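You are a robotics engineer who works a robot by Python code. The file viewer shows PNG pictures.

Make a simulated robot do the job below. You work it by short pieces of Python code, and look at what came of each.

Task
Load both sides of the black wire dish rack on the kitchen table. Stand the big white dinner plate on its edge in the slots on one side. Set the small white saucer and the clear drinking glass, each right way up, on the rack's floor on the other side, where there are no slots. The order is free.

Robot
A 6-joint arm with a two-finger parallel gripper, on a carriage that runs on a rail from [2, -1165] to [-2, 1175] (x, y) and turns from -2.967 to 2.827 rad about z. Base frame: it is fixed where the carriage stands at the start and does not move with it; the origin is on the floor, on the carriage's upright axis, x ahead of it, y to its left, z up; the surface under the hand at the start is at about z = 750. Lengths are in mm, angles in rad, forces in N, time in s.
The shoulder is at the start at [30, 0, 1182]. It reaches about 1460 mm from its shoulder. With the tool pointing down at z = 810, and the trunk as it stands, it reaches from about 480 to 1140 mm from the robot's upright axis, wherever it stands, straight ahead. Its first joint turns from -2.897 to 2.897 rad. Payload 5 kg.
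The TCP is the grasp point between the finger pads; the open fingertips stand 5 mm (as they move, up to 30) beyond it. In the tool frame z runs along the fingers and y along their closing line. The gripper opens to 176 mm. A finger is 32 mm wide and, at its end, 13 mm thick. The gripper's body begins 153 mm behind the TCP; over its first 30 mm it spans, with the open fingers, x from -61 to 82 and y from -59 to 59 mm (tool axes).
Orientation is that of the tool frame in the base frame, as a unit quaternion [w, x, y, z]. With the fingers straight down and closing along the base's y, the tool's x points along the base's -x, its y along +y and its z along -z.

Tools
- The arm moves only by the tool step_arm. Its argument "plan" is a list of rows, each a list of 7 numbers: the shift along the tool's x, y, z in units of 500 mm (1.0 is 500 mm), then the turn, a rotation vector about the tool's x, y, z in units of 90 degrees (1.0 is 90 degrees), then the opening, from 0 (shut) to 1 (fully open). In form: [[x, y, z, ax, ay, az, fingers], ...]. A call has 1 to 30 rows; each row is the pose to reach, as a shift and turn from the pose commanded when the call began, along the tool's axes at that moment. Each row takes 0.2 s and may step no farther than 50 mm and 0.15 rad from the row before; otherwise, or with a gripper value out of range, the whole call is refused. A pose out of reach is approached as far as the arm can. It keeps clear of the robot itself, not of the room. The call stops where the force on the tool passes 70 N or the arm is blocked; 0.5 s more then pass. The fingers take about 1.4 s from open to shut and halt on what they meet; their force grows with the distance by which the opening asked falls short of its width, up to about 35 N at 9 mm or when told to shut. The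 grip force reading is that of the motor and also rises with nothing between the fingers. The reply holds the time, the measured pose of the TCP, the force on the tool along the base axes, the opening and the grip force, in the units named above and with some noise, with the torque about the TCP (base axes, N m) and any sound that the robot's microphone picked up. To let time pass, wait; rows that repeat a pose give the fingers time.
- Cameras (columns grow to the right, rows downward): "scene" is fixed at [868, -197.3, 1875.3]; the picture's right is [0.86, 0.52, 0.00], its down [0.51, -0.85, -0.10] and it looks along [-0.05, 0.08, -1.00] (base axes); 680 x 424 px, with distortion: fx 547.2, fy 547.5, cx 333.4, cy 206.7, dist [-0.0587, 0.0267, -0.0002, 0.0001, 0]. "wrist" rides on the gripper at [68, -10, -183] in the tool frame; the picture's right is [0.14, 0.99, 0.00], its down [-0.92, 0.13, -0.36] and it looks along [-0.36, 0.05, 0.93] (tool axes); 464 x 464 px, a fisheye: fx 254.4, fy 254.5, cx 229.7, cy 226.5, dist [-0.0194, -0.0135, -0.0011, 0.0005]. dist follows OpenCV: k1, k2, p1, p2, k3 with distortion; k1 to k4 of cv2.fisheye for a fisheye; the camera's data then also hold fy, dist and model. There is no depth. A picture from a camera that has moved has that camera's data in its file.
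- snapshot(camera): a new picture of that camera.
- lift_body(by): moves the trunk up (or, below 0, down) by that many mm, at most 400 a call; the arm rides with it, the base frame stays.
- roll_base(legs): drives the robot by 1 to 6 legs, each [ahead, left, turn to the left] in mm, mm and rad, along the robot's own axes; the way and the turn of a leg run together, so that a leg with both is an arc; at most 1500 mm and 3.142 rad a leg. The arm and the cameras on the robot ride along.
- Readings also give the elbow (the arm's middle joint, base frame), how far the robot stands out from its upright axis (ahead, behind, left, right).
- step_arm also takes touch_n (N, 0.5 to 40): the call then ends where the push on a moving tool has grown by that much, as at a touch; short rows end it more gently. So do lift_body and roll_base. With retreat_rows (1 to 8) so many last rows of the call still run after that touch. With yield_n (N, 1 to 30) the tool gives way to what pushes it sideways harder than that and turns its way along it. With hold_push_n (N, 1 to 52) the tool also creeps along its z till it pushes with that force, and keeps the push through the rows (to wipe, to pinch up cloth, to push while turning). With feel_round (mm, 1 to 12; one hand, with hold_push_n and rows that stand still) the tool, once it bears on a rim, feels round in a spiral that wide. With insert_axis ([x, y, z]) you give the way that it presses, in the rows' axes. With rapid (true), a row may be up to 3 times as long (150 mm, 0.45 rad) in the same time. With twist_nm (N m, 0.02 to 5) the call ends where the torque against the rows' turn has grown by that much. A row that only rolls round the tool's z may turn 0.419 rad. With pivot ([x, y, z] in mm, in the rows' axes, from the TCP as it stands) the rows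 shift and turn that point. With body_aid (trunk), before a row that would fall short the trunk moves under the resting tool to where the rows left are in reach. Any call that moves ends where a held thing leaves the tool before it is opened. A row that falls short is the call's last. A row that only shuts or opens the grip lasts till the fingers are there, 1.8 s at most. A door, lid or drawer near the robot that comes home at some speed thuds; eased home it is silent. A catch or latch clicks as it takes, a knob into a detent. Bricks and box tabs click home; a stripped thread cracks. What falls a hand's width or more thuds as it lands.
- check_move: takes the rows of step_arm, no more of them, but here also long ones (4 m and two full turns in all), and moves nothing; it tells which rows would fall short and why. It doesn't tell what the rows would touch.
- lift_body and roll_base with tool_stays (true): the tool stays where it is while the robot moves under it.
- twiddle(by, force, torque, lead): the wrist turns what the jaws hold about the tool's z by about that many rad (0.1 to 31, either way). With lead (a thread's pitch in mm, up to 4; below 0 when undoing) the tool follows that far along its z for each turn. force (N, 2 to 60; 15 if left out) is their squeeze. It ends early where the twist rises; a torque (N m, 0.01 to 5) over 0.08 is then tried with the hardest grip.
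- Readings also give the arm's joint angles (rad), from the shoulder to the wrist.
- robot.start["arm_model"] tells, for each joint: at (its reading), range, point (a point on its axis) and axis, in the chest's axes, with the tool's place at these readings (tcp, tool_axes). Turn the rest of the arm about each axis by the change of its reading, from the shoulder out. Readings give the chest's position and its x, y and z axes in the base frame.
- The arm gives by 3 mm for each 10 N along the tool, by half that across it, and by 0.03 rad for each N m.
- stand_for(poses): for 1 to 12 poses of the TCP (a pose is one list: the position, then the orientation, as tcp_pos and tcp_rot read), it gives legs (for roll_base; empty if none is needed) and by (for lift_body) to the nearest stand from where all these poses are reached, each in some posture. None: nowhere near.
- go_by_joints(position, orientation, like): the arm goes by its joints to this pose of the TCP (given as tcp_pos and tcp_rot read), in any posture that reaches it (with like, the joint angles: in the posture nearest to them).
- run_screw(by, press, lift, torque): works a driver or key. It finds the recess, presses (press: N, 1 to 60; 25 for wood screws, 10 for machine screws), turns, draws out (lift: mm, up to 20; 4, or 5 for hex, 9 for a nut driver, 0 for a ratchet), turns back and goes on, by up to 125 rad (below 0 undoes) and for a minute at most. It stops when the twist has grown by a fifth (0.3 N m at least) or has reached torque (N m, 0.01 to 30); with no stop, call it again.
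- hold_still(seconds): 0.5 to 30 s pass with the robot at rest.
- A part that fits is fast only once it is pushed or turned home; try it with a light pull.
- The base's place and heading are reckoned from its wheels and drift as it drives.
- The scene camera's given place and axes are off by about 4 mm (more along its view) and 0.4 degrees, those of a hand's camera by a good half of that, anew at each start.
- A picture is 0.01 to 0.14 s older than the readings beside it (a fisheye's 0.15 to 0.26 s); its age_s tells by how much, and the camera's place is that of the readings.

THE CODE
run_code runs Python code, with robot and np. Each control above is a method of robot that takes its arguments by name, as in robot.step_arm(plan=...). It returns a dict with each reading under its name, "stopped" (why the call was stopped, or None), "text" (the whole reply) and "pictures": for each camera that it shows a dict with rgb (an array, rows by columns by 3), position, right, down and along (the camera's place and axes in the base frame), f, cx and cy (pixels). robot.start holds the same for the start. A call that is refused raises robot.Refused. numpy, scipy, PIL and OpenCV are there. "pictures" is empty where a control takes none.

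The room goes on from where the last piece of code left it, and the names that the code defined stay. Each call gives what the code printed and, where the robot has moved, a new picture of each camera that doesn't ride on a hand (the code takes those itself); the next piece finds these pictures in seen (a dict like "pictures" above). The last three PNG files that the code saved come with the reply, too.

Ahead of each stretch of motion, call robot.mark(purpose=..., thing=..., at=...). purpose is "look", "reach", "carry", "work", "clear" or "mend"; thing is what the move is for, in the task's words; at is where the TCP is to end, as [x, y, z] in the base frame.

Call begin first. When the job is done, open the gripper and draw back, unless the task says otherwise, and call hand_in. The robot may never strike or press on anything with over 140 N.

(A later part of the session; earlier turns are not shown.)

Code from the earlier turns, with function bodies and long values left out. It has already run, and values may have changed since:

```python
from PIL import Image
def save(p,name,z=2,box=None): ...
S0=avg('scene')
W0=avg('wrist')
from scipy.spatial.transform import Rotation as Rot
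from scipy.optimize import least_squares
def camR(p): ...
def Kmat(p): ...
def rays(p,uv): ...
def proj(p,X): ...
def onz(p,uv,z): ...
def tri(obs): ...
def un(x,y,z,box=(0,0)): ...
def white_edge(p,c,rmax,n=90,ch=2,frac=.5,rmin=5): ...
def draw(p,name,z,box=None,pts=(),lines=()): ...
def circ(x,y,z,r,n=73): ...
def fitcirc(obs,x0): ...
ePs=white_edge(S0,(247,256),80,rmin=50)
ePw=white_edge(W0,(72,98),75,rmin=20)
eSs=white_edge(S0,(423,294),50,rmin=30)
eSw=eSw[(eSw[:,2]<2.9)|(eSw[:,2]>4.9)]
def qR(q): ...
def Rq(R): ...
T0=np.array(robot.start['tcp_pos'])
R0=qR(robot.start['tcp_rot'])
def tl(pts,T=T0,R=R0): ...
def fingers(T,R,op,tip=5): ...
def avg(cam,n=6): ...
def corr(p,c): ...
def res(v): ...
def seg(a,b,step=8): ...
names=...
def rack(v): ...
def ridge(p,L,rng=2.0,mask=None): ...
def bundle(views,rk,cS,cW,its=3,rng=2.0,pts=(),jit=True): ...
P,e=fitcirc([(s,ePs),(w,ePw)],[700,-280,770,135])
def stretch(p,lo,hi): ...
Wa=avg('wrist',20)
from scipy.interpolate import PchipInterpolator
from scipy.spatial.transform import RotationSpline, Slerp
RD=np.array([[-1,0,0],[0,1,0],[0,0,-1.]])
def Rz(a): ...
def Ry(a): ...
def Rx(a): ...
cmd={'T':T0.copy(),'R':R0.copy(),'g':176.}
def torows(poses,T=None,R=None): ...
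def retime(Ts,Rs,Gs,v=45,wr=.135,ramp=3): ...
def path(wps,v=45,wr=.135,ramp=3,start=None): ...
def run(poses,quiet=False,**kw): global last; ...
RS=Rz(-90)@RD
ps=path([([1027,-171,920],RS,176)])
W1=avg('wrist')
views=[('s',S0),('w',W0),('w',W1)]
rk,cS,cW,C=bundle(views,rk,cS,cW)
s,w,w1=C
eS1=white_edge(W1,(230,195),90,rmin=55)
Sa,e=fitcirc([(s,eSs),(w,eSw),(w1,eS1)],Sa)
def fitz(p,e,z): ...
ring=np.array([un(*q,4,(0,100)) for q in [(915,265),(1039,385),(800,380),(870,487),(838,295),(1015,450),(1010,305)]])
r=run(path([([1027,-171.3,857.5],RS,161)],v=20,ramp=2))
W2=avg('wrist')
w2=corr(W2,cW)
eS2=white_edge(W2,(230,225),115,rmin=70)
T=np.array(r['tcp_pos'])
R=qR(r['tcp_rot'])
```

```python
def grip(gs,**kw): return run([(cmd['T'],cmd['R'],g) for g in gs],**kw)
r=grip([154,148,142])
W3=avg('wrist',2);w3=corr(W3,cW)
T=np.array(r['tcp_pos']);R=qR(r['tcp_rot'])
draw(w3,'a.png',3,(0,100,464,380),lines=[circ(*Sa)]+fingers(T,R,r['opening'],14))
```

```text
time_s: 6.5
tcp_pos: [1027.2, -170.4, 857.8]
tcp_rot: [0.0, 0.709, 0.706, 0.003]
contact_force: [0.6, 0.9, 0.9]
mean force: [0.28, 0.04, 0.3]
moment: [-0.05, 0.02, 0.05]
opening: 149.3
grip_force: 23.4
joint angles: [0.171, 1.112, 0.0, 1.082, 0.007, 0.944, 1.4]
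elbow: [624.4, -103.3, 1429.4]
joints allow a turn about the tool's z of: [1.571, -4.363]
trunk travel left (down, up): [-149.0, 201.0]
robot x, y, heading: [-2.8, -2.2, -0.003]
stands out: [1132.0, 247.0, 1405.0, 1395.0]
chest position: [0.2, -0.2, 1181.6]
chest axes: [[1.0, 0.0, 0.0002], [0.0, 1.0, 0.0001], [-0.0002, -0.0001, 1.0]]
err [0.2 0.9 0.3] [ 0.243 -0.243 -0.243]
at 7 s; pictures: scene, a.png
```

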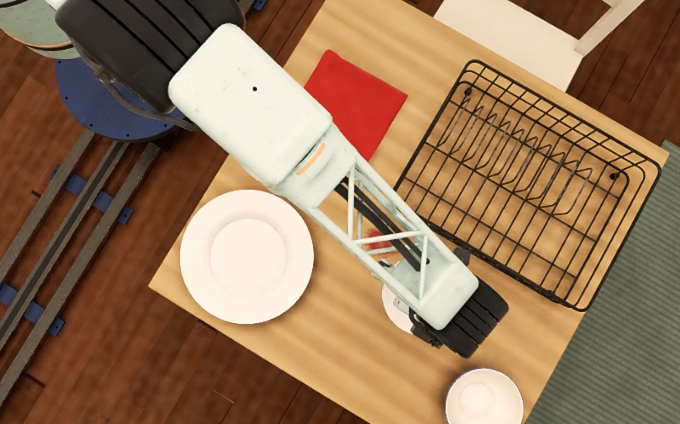

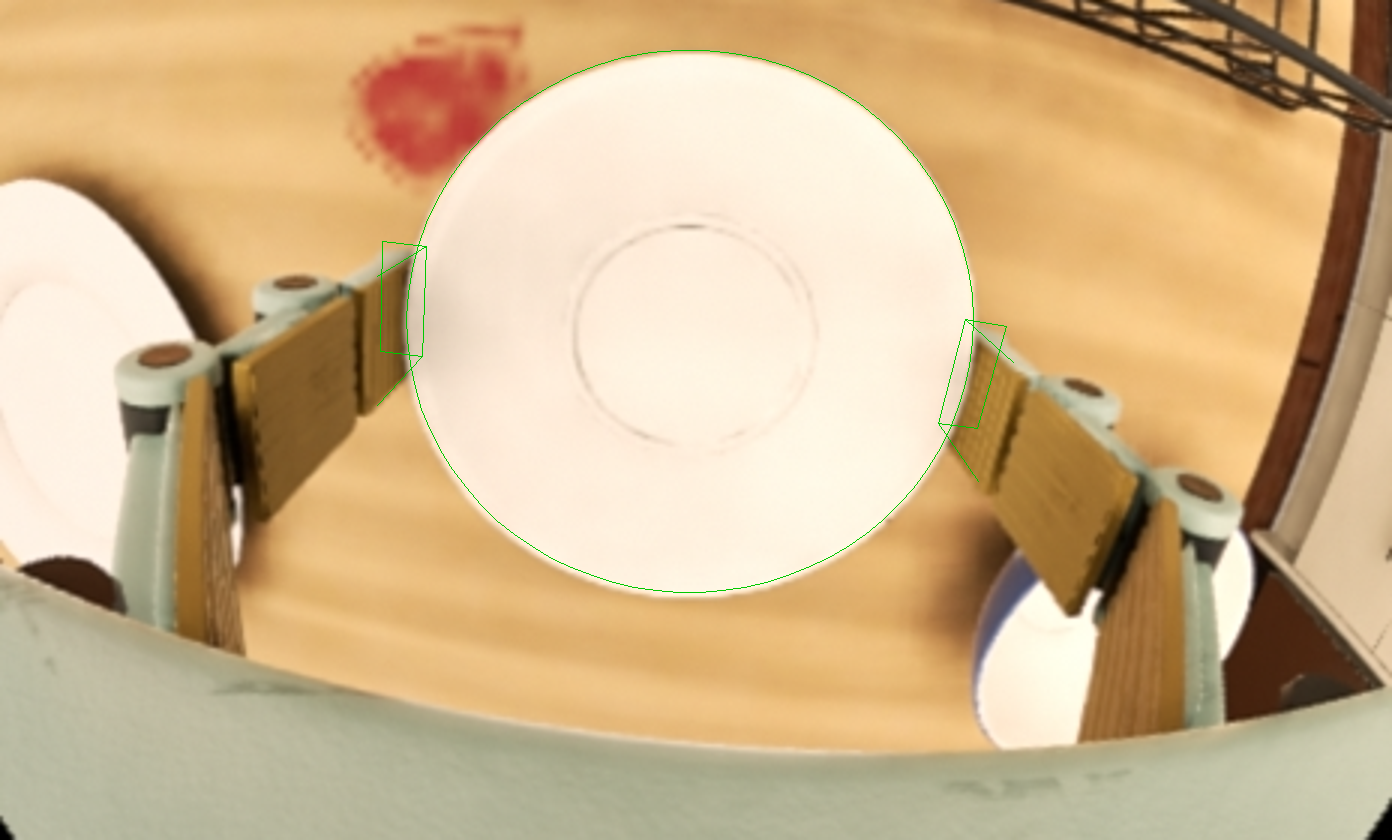

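```python
robot.mark(purpose='carry',thing='small white saucer',at=[1112,28,789])
ps=path([([1028,-168,897],RS,142),([1050,-110,925],RS,142),([1104,10,918],RS,142),([1112,28,880],RS,142)],v=35)
print(len(ps));r=run(ps)
W4=avg('wrist');S4=avg('scene')
views=[('s',S0),('w',W0),('w',W1),('w',W4)]
rk,cS,cW,C=bundle(views,rk,cS,cW);s,w,w1,w4=C
eS4=white_edge(W4,(230,208),115,rmin=70)
for z in (874,877,880): print(z,fitz(w4,eS4,z))
draw(w4,'a.png',3,(0,0,464,380),lines=rack(rk));save(W4,'b.png',3,(0,0,464,380));save(S4,'c.png',8,(350,220,490,340))
```

```text
11
time_s: 9.2
tcp_pos: [1111.8, 26.1, 882.8]
tcp_rot: [0.0, 0.706, 0.708, 0.002]
contact_force: [-1.1, 0.0, -2.3]
moment: [0.01, 0.0, -0.01]
opening: 149.3
grip_force: 22.8
joint angles: [-0.024, 1.239, 0.0, 0.719, 0.003, 1.18, 1.59]
elbow: [658.5, 13.4, 1354.3]
joints allow a turn about the tool's z of: [1.396, -4.538]
trunk travel left (down, up): [-149.0, 201.0]
robot x, y, heading: [-2.8, -2.2, -0.003]
stands out: [1218.0, 247.0, 1405.0, 1395.0]
chest position: [0.3, -0.1, 1181.7]
chest axes: [[1.0, 0.0, 0.0001], [0.0, 1.0, 0.0], [-0.0001, 0.0, 1.0]]
err [-0.2 -1.9  2.8] [ 0.162 -0.162  0.162]
[604, 621, 240, 387] 0.28799425139090856
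cS [ 0.124 -0.697  0.35  -1.435 -0.285  2.707] cW [ 0.129 -0.007  0.065  0.47   2.809  4.575] [747.96    4.536]
{'x': 1090.4, 'y': 105.3, 'yaw': -0.0, 'at': 207.3, 'bt': 157.2, 'zt': 868.0, 'am': 205.3, 'bm': 155.3, 'zm': 820.0, 'ab': 201.7, 'bb': 151.7, 'zb': 767.7, 'rc': 18.6, 'v0': -88.2, 'v1': -3.3, 'v2': 99.5, 'zh': 842.8, 'lean': 6.3, 'zf': 767.7, 'zl': 764.9, 'u0': -175.6, 'u1': -145.4, 'u2': -115.4, 'u3': -85.3, 'u4': -55.3, 'u5': -25.3, 'u6': 4.8, 'u7': 34.9, 'u8': 65.0, 'u9': 95.0, 'u10': 145.3, 'u11': 175.4}
874 (array([1113.023,   25.281,   76.941]), np.float64(0.36590781089974367))
877 (array([1112.872,   26.307,   75.701]), np.float64(0.35999319024538134))
880 (array([1112.721,   27.333,   74.46 ]), np.float64(0.3540790122392411))
at 9 s; pictures: scene, a.png, b.png, c.png
```

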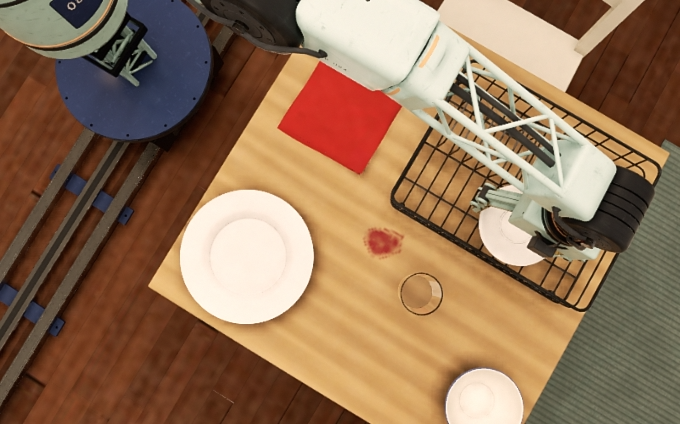

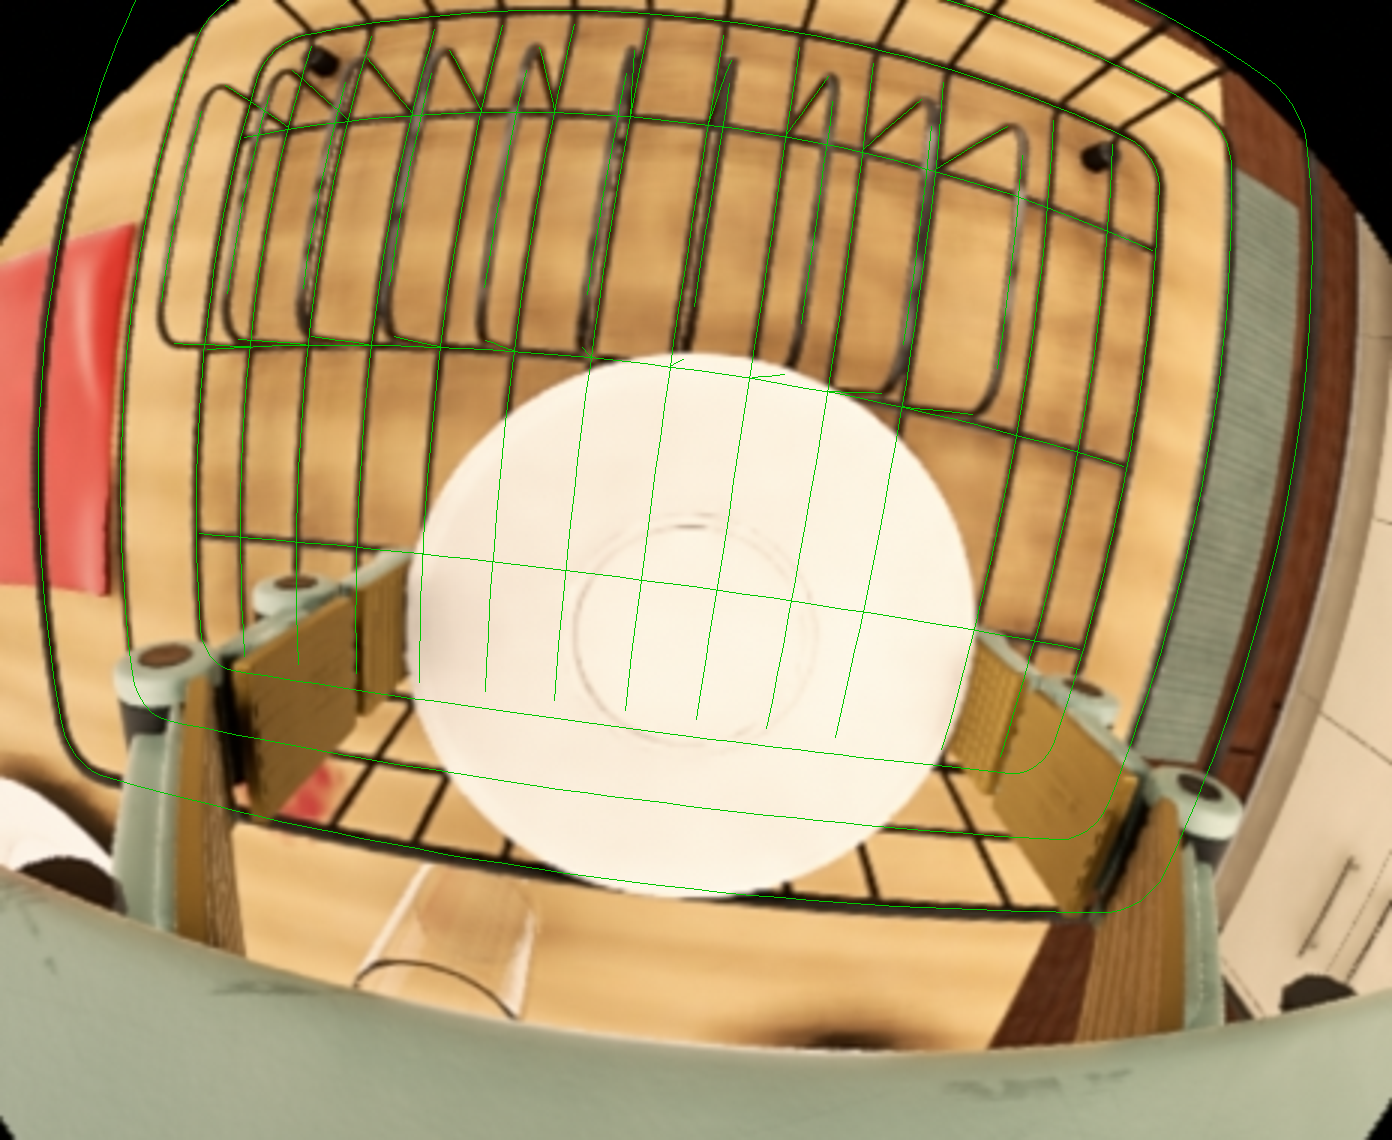

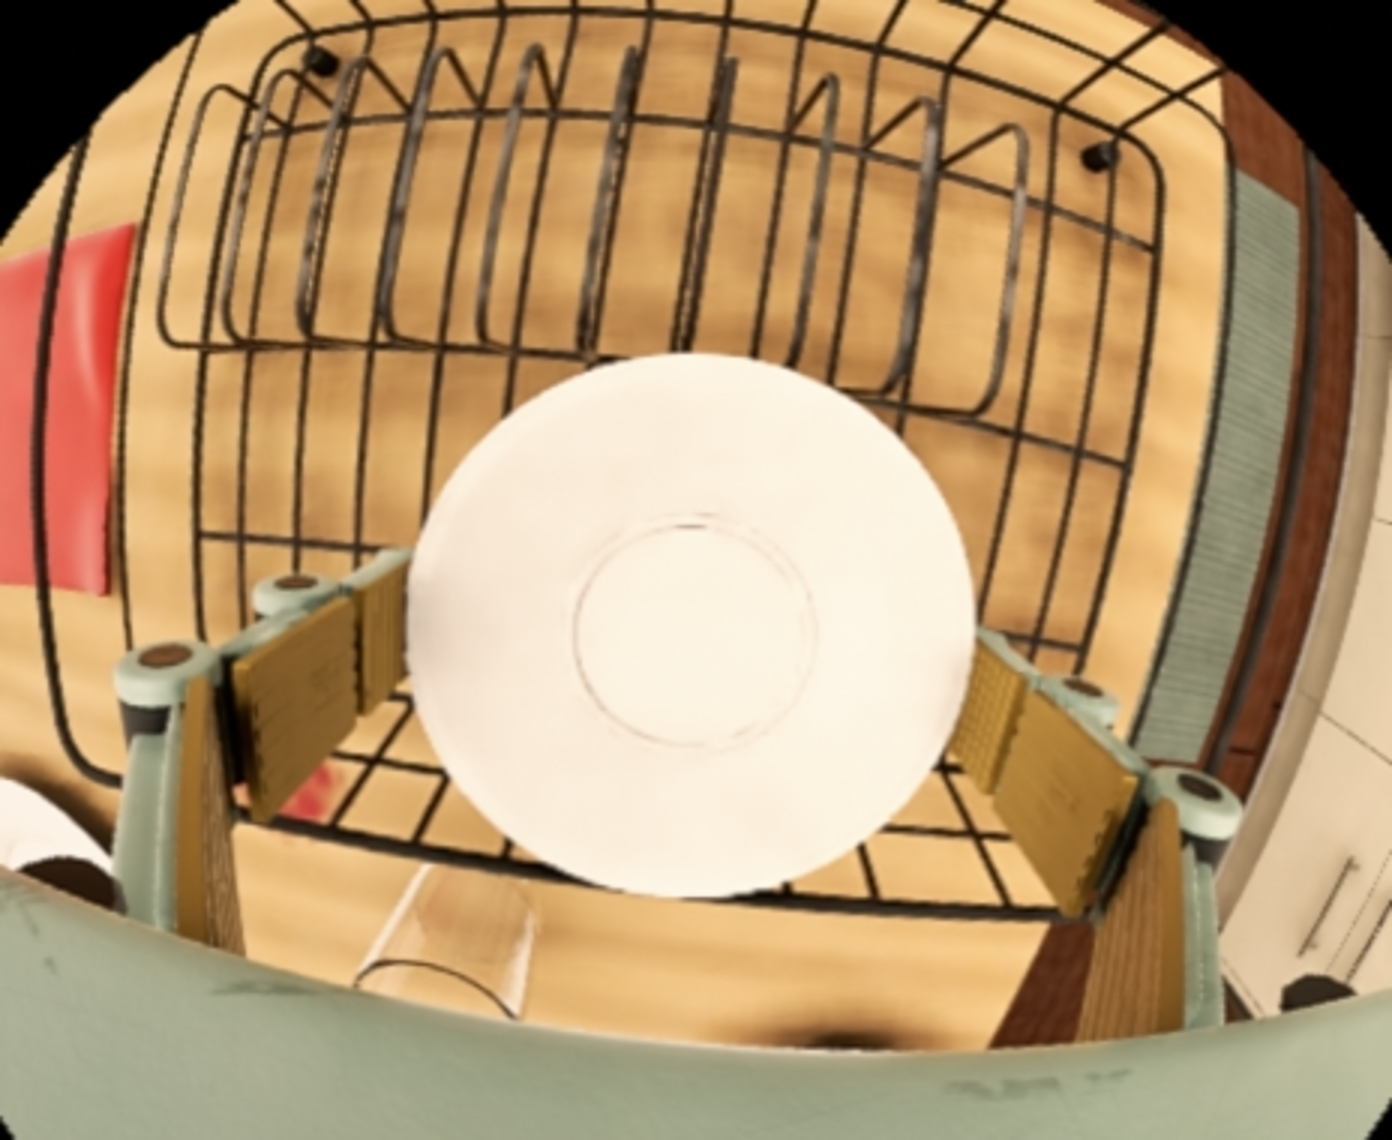

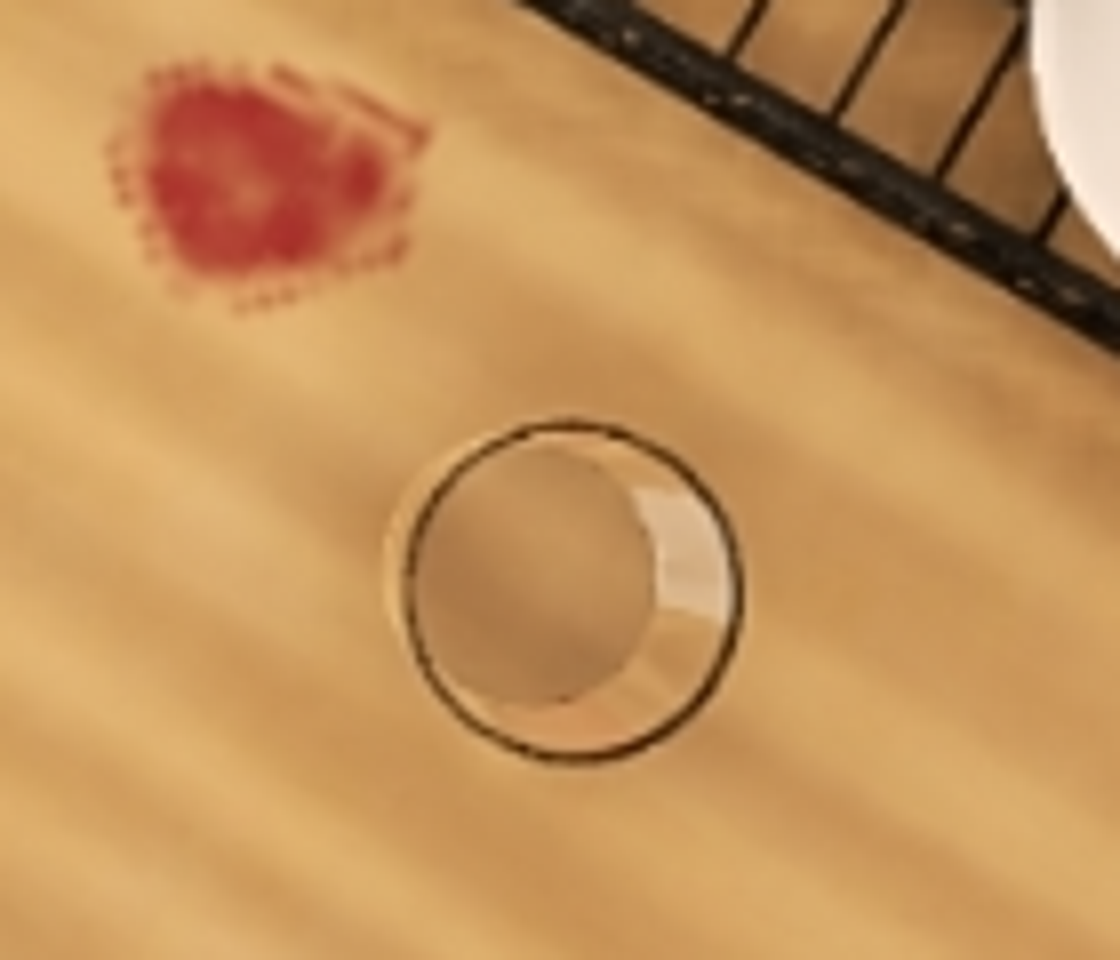

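```python
ps=path([([1112,30,838],Rx(12)@RS,142)],v=12,wr=.06,ramp=2)
print(len(ps));r=run(ps)
def locate(p,k='w',rng=3.,L=None):
    # correct this view's camera pose against the rack model
    c0=cW if k=='w' else cS;d=np.zeros(6);L=L or rack(rk);X=np.vstack(L)
    for it in range(3):
        i,q,n=ridge(corr(p,c0+d),L,rng if it==0 else 1.5)
        def res(d):
            e=((proj(corr(p,c0+d),X[i])-q)*n).sum(1)/.5;return np.r_[np.sign(e)*np.sqrt(np.log1p(e*e))*.6,d/[.3,.3,.3,2,2,2]]
        d=least_squares(res,d).x
    print('loc',len(i),d);return corr(p,c0+d)
def fit3(p,e,r,x0,n0,sn=1e-3):
    d=rays(p,e[:,:2]);o=np.array(p['position'])
    def res(v):
        n=Rot.from_rotvec(np.radians(v[3:6])).apply(n0);X=o+d*(((v[:3]-o)@n)/(d@n))[:,None];return np.r_[np.linalg.norm(X-v[:3],axis=1)-r,v[3:6]/sn]
    f=least_squares(res,np.r_[x0,0,0,0],loss='soft_l1');return f.x[:3],Rot.from_rotvec(np.radians(f.x[3:6])).apply(n0),np.std(f.fun)
W5=avg('wrist');w5=locate(W5)
e5=white_edge(W5,(230,208),115,rmin=70)
print(fit3(w5,e5,75.3,[1112,28,835],Rx(12)@[0,0,1.],1.));print(fit3(w4,eS4,75.3,[1112,28,875],[0,0,1.],1.))
draw(w5,'a.png',3,(0,0,464,380),lines=rack(rk))
```

```text
6
time_s: 10.9
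tcp_pos: [1111.7, 30.0, 838.1]
tcp_rot: [-0.074, 0.702, 0.704, 0.078]
contact_force: [1.1, 0.3, -2.0]
moment: [-0.02, 0.03, -0.01]
opening: 149.3
grip_force: 22.6
joint angles: [0.038, 1.286, 0.0, 0.719, 0.236, 1.152, 1.431]
elbow: [667.2, -22.9, 1322.0]
joints allow a turn about the tool's z of: [1.571, -4.363]
trunk travel left (down, up): [-149.0, 201.0]
robot x, y, heading: [-2.8, -2.2, -0.003]
stands out: [1218.0, 247.0, 1405.0, 1395.0]
chest position: [0.4, -0.0, 1181.6]
chest axes: [[1.0, 0.0001, 0.0], [-0.0001, 1.0, 0.0], [0.0, 0.0, 1.0]]
err [-0.3  0.   0.1] [ 0.34  -0.339  0.127]
loc 415 [-0.095 -0.207  0.007  1.736  0.978  0.743]
(array([1113.397,   28.35 ,  836.205]), array([ 0.014, -0.205,  0.979]), np.float64(0.3069323496742498))
(array([1113.255,   26.666,  878.055]), array([ 0.015, -0.   ,  1.   ]), np.float64(0.31868258369912483))
at 11 s; pictures: scene, a.png
```

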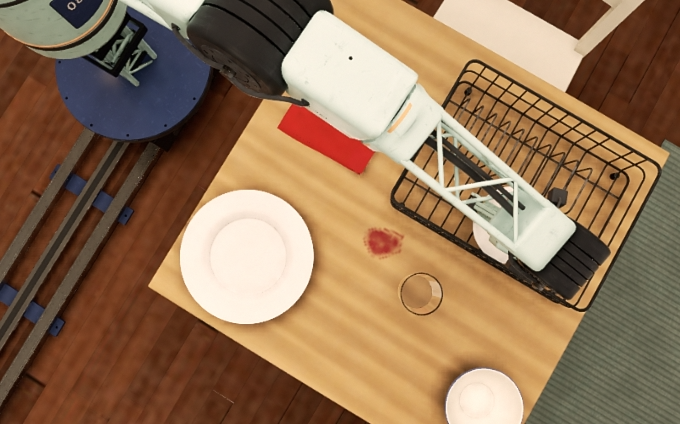

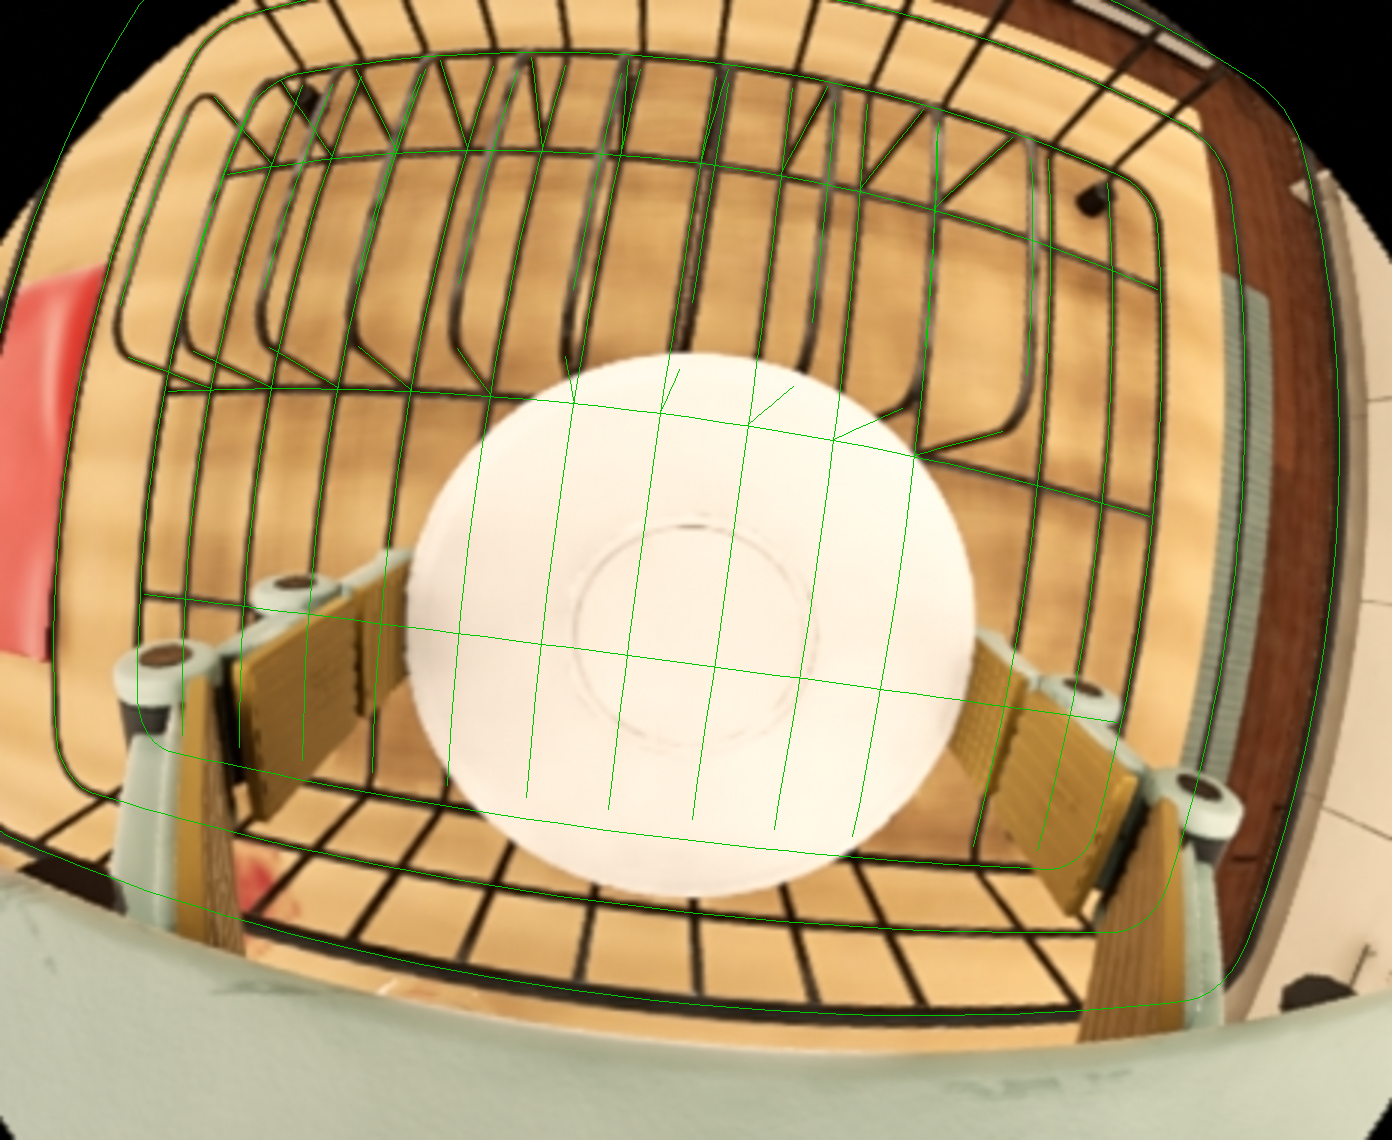

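```python
def onx(p,uv,x):
    d=rays(p,uv); o=np.array(p['position'],float); return o+d*((x-o[0])/d[:,0])[:,None]
print(onx(w5,[un(*q,3) for q in [(1075,1003),(1050,966),(1003,903),(985,879)]],1235.7))
ps=path([([1112.5,28.3,820],Rx(12)@RS,142),([1110.5,28.5,804],Rx(10)@RS,142),([1109.8,28.6,794],Rx(1.5)@RS,142),([1109.8,28.6,786],RS,142)],v=5,wr=.04,ramp=1)
print(len(ps));r=run(ps,touch_n=3.5)
W6=avg('wrist');w6=locate(W6)
e6=white_edge(W6,(230,208),115,rmin=70)
print(fit3(w6,e6,75.3,[1112,28,790],-cmd['R'][:,2],3.))
draw(w6,'a.png',3,(0,0,464,380),lines=rack(rk))
```

```text
[[1235.7    -52.414  862.832]
 [1235.7    -50.22   843.423]
 [1235.7    -46.912  802.299]
 [1235.7    -45.345  783.924]]
13
STOPPED stopped in row 10: the force on the tool changed by as much as was asked; the commanded pose now lies on the row's line, as far along as the tool got
time_s: 13.4
tcp_pos: [1111.6, 28.8, 800.4]
tcp_rot: [-0.04, 0.704, 0.707, 0.043]
contact_force: [0.6, 1.0, -2.4]
moment: [0.02, 0.0, 0.05]
opening: 149.3
grip_force: 22.7
joint angles: [0.01, 1.312, 0.0, 0.726, 0.134, 1.103, 1.496]
elbow: [670.1, -5.7, 1306.7]
joints allow a turn about the tool's z of: [1.396, -4.363]
trunk travel left (down, up): [-149.0, 201.0]
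robot x, y, heading: [-2.8, -2.2, -0.003]
stands out: [1217.0, 247.0, 1405.0, 1395.0]
chest position: [0.6, -0.2, 1181.6]
chest axes: [[1.0, 0.0001, -0.0002], [-0.0001, 1.0, 0.0001], [0.0002, -0.0001, 1.0]]
stopped in row 10: the force on the tool changed by as much as was asked; the commanded pose now lies on the row's line, as far along as the tool got
err [0. 0. 0.] [0. 0. 0.]
loc 284 [-0.094 -0.05  -0.079 -0.1    1.207  0.512]
(array([1111.641,   27.817,  798.519]), array([ 0.013, -0.142,  0.99 ]), np.float64(0.2397578469468559))
at 13 s; pictures: scene, a.png
```

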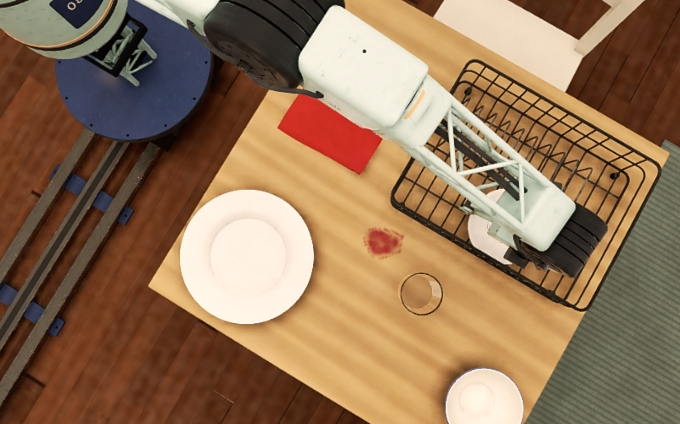

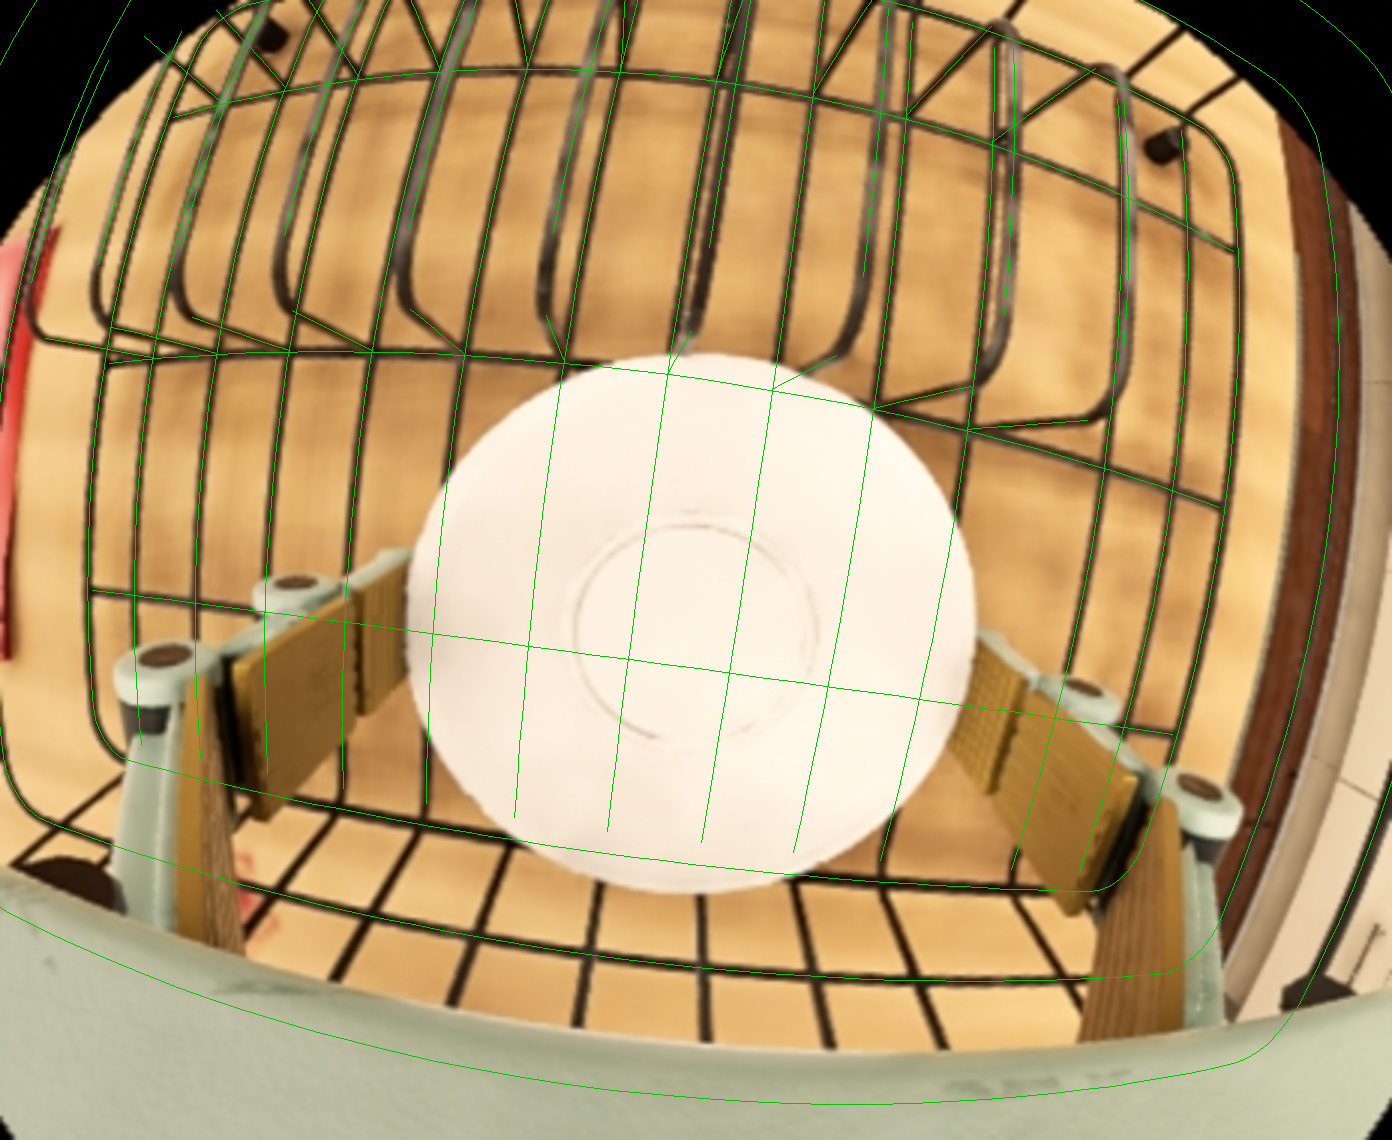

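```python
S6=avg('scene');s6=locate(S6,'s');s4=locate(S4,'s')
X=np.array([[1110,28,790.],[900,-40,790],[1280,240,790]]);print('rack shift px',proj(s6,X)-proj(s4,X))
rack_old=rack;names_old=list(names);rk_old=rk.copy()
names=names_old+['w0','w1','h1','h1t','h2']
def rack(v):
    d=dict(zip(names,v));L=[]
    for a,b,z in((d['at'],d['bt'],d['zt']),(d['am'],d['bm'],d['zm']),(d['ab'],d['bb'],d['zb'])):
        r=d['rc']
        for sg in(-1,1):
            L.append(seg([-a+r,sg*b,z],[a-r,sg*b,z],40));L.append(seg([sg*a,-b+r,z],[sg*a,b-r,z],30))
            for s2 in(-1,1):
                t=np.linspace(0,np.pi/2,7);L.append(np.c_[sg*(a-r+r*np.cos(t)),s2*(b-r+r*np.sin(t)),np.full(7,z)])
    for k in('v0','v1','v2'): L.append(seg([-d['ab'],d[k],d['zl']],[d['ab'],d[k],d['zl']],40))
    for i in range(12):
        u=d['u%d'%i];L.append(seg([u,-d['bb']+12,d['zf']],[u,d['bb']-12,d['zf']],24))
        for sg in(-1,1): L.append(seg([u,sg*d['w0'],787],[u,sg*d['w1'],855],8))
        if i<10:
            l=d['lean']
            L.append(seg([u+l,d['v1']+18,d['zh']],[u+l,d['v2']-18,d['zh']],8))
            L.append(seg([u+l*.15,d['h1'],d['zf']+11],[u+l*.8,d['h1t'],d['zh']-15],8));L.append(seg([u+l*.15,d['h2'],d['zf']+11],[u+l*.8,d['h2'],d['zh']-15],8))
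    Rz=Rot.from_euler('z',d['yaw'],degrees=True).as_matrix()
    return [l@Rz.T+[d['x'],d['y'],0] for l in L]
views=[('s',S0),('w',W0),('w',W1),('w',W4),('w',W5),('w',W6)]
rk,cS,cW,C=bundle(views,np.r_[rk_old,151.5,156,-3.3,-3.3,99.5],cS,cW);s,w,w1,w4,w5,w6=C
print(fit3(w6,e6,75.3,[1112,28,790],-cmd['R'][:,2],3.))
draw(w6,'a.png',6,(110,70,350,360),lines=rack(rk))
```

```text
loc 284 [-0.031  0.01  -0.    -0.317 -0.117  0.034]
loc 188 [-0.01  -0.002 -0.03   0.047 -0.085 -0.085]
rack shift px [[ 0.08  -0.274]
 [ 0.067 -0.22 ]
 [ 0.051 -0.338]]
[694, 721, 253, 442, 540, 373] 0.27552200918258424
cS [ 0.164 -0.672  0.277 -1.493  0.159  2.225] cW [ 0.104 -0.057 -0.004  0.882  3.217  3.421] [749.033   3.58 ]
{'x': 1090.2, 'y': 105.8, 'yaw': 0.0, 'at': 207.1, 'bt': 157.1, 'zt': 869.5, 'am': 205.1, 'bm': 155.2, 'zm': 821.4, 'ab': 201.6, 'bb': 151.6, 'zb': 769.4, 'rc': 18.6, 'v0': -88.0, 'v1': -2.8, 'v2': 100.0, 'zh': 844.3, 'lean': 6.2, 'zf': 769.5, 'zl': 765.5, 'u0': -175.4, 'u1': -145.2, 'u2': -115.3, 'u3': -85.3, 'u4': -55.3, 'u5': -25.3, 'u6': 4.7, 'u7': 34.9, 'u8': 64.9, 'u9': 94.9, 'u10': 145.1, 'u11': 175.2, 'w0': 151.2, 'w1': 156.1, 'h1': -3.2, 'h1t': -3.4, 'h2': 99.2}
(array([1111.49 ,   28.46 ,  799.979]), array([ 0.013, -0.142,  0.99 ]), np.float64(0.23996132051708044))
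at 13 s; pictures: a.png
```

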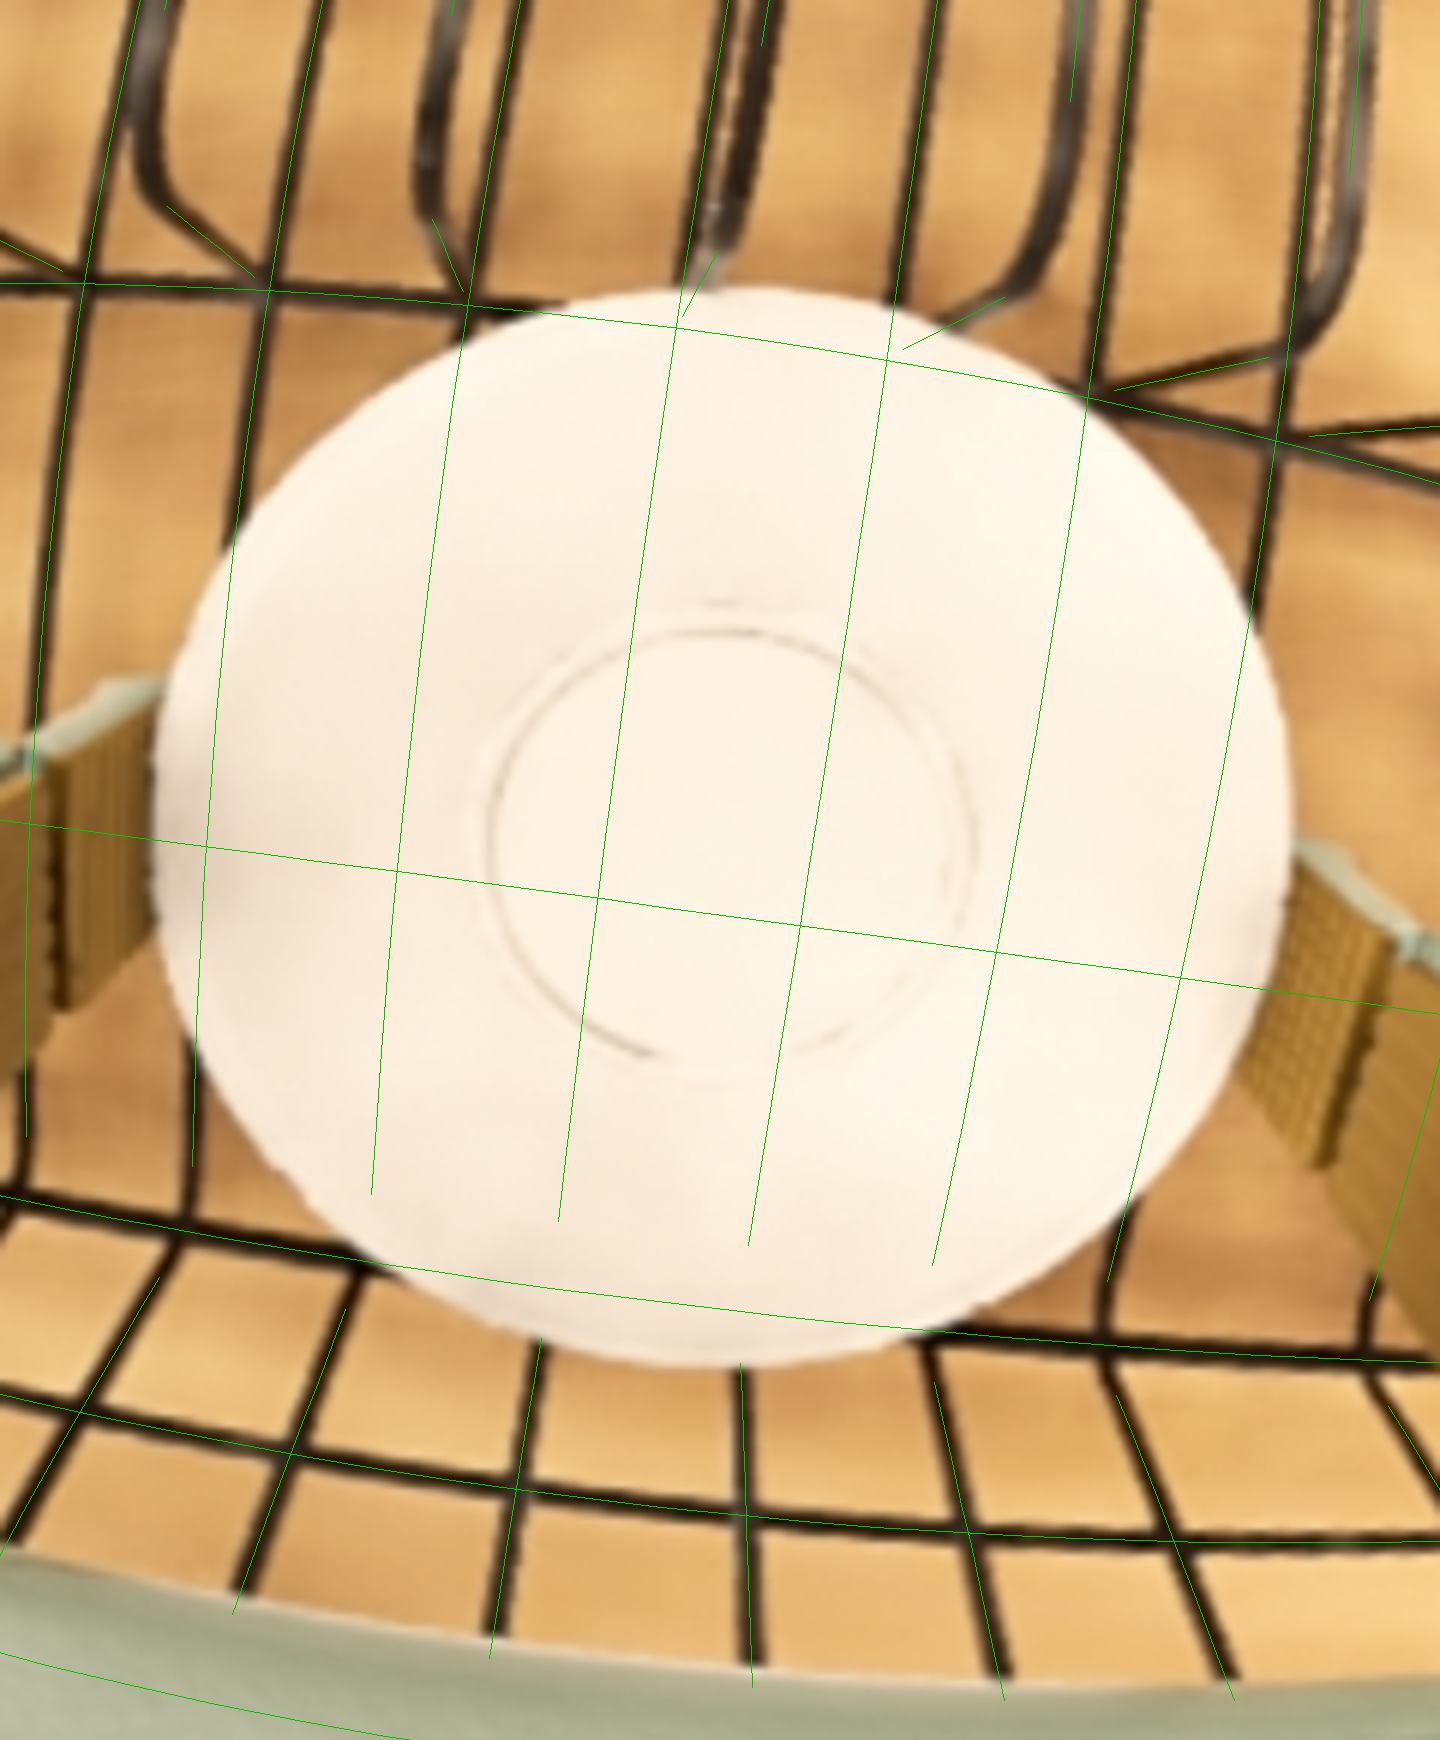

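```python
wt=corr(W0,cW)
def ontool(p,uv,xt,T,R):
    d=rays(p,uv)@R;o=(np.array(p['position'])-T)@R;return o+d*((xt-o[0])/d[:,0])[:,None]
for nm,q in [('tipL',(364,113)),('padendL',(283,147)),('k1L',(228,139)),('k1Lout',(183,152)),('k2L',(78,218)),('k2Lout',(31,236)),('backL',(325,105)),('tipR',(1018,197)),('padendR',(1094,253)),('k1R',(1148,260)),('k1Rout',(1185,282)),('k2R',(1271,367)),('k2Rout',(1312,398))]:
    print(nm,[ontool(wt,un(*q,3,(0,150)),xt,T0,R0)[0].round(1) for xt in (16,18)])
a=Image.fromarray(Wa['rgb']).crop((0,175,130,310)).resize((1040,1080),Image.BICUBIC);a.save('a.png')
save(S4,'b.png',8,(460,170,610,280))
```

```text
tipL [array([ 16. , -86.9,  -0.1]), array([ 18. , -83.7,  -7.5])]
padendL [array([ 16. , -92.1, -35.1]), array([ 18. , -88.7, -41.1])]
k1L [array([  16. , -108.5,  -33.7]), array([  18. , -104.4,  -39.8])]
k1Lout [array([  16. , -113.4,  -46. ]), array([  18. , -109.1,  -51.5])]
k2L [array([  16. , -110.5,  -86.1]), array([  18. , -106.3,  -90.1])]
k2Lout [array([  16. , -114.4,  -96.1]), array([  18. , -110.1,  -99.6])]
backL [array([  16. , -100.7,    4.3]), array([ 18. , -97. ,  -3.3])]
tipR [array([16. , 87.8,  2.3]), array([18. , 83.8, -5.3])]
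padendR [array([ 16. ,  91.8, -35.9]), array([ 18. ,  87.7, -41.8])]
k1R [array([ 16. , 109.3, -35.1]), array([ 18. , 104.4, -41.1])]
k1Rout [array([ 16. , 113.4, -46.9]), array([ 18. , 108.4, -52.5])]
k2R [array([ 16. , 109. , -87.2]), array([ 18. , 104.1, -91.1])]
k2Rout [array([ 16. , 111.8, -98.8]), array([  18. ,  106.8, -102.2])]
at 13 s; pictures: a.png, b.png
```

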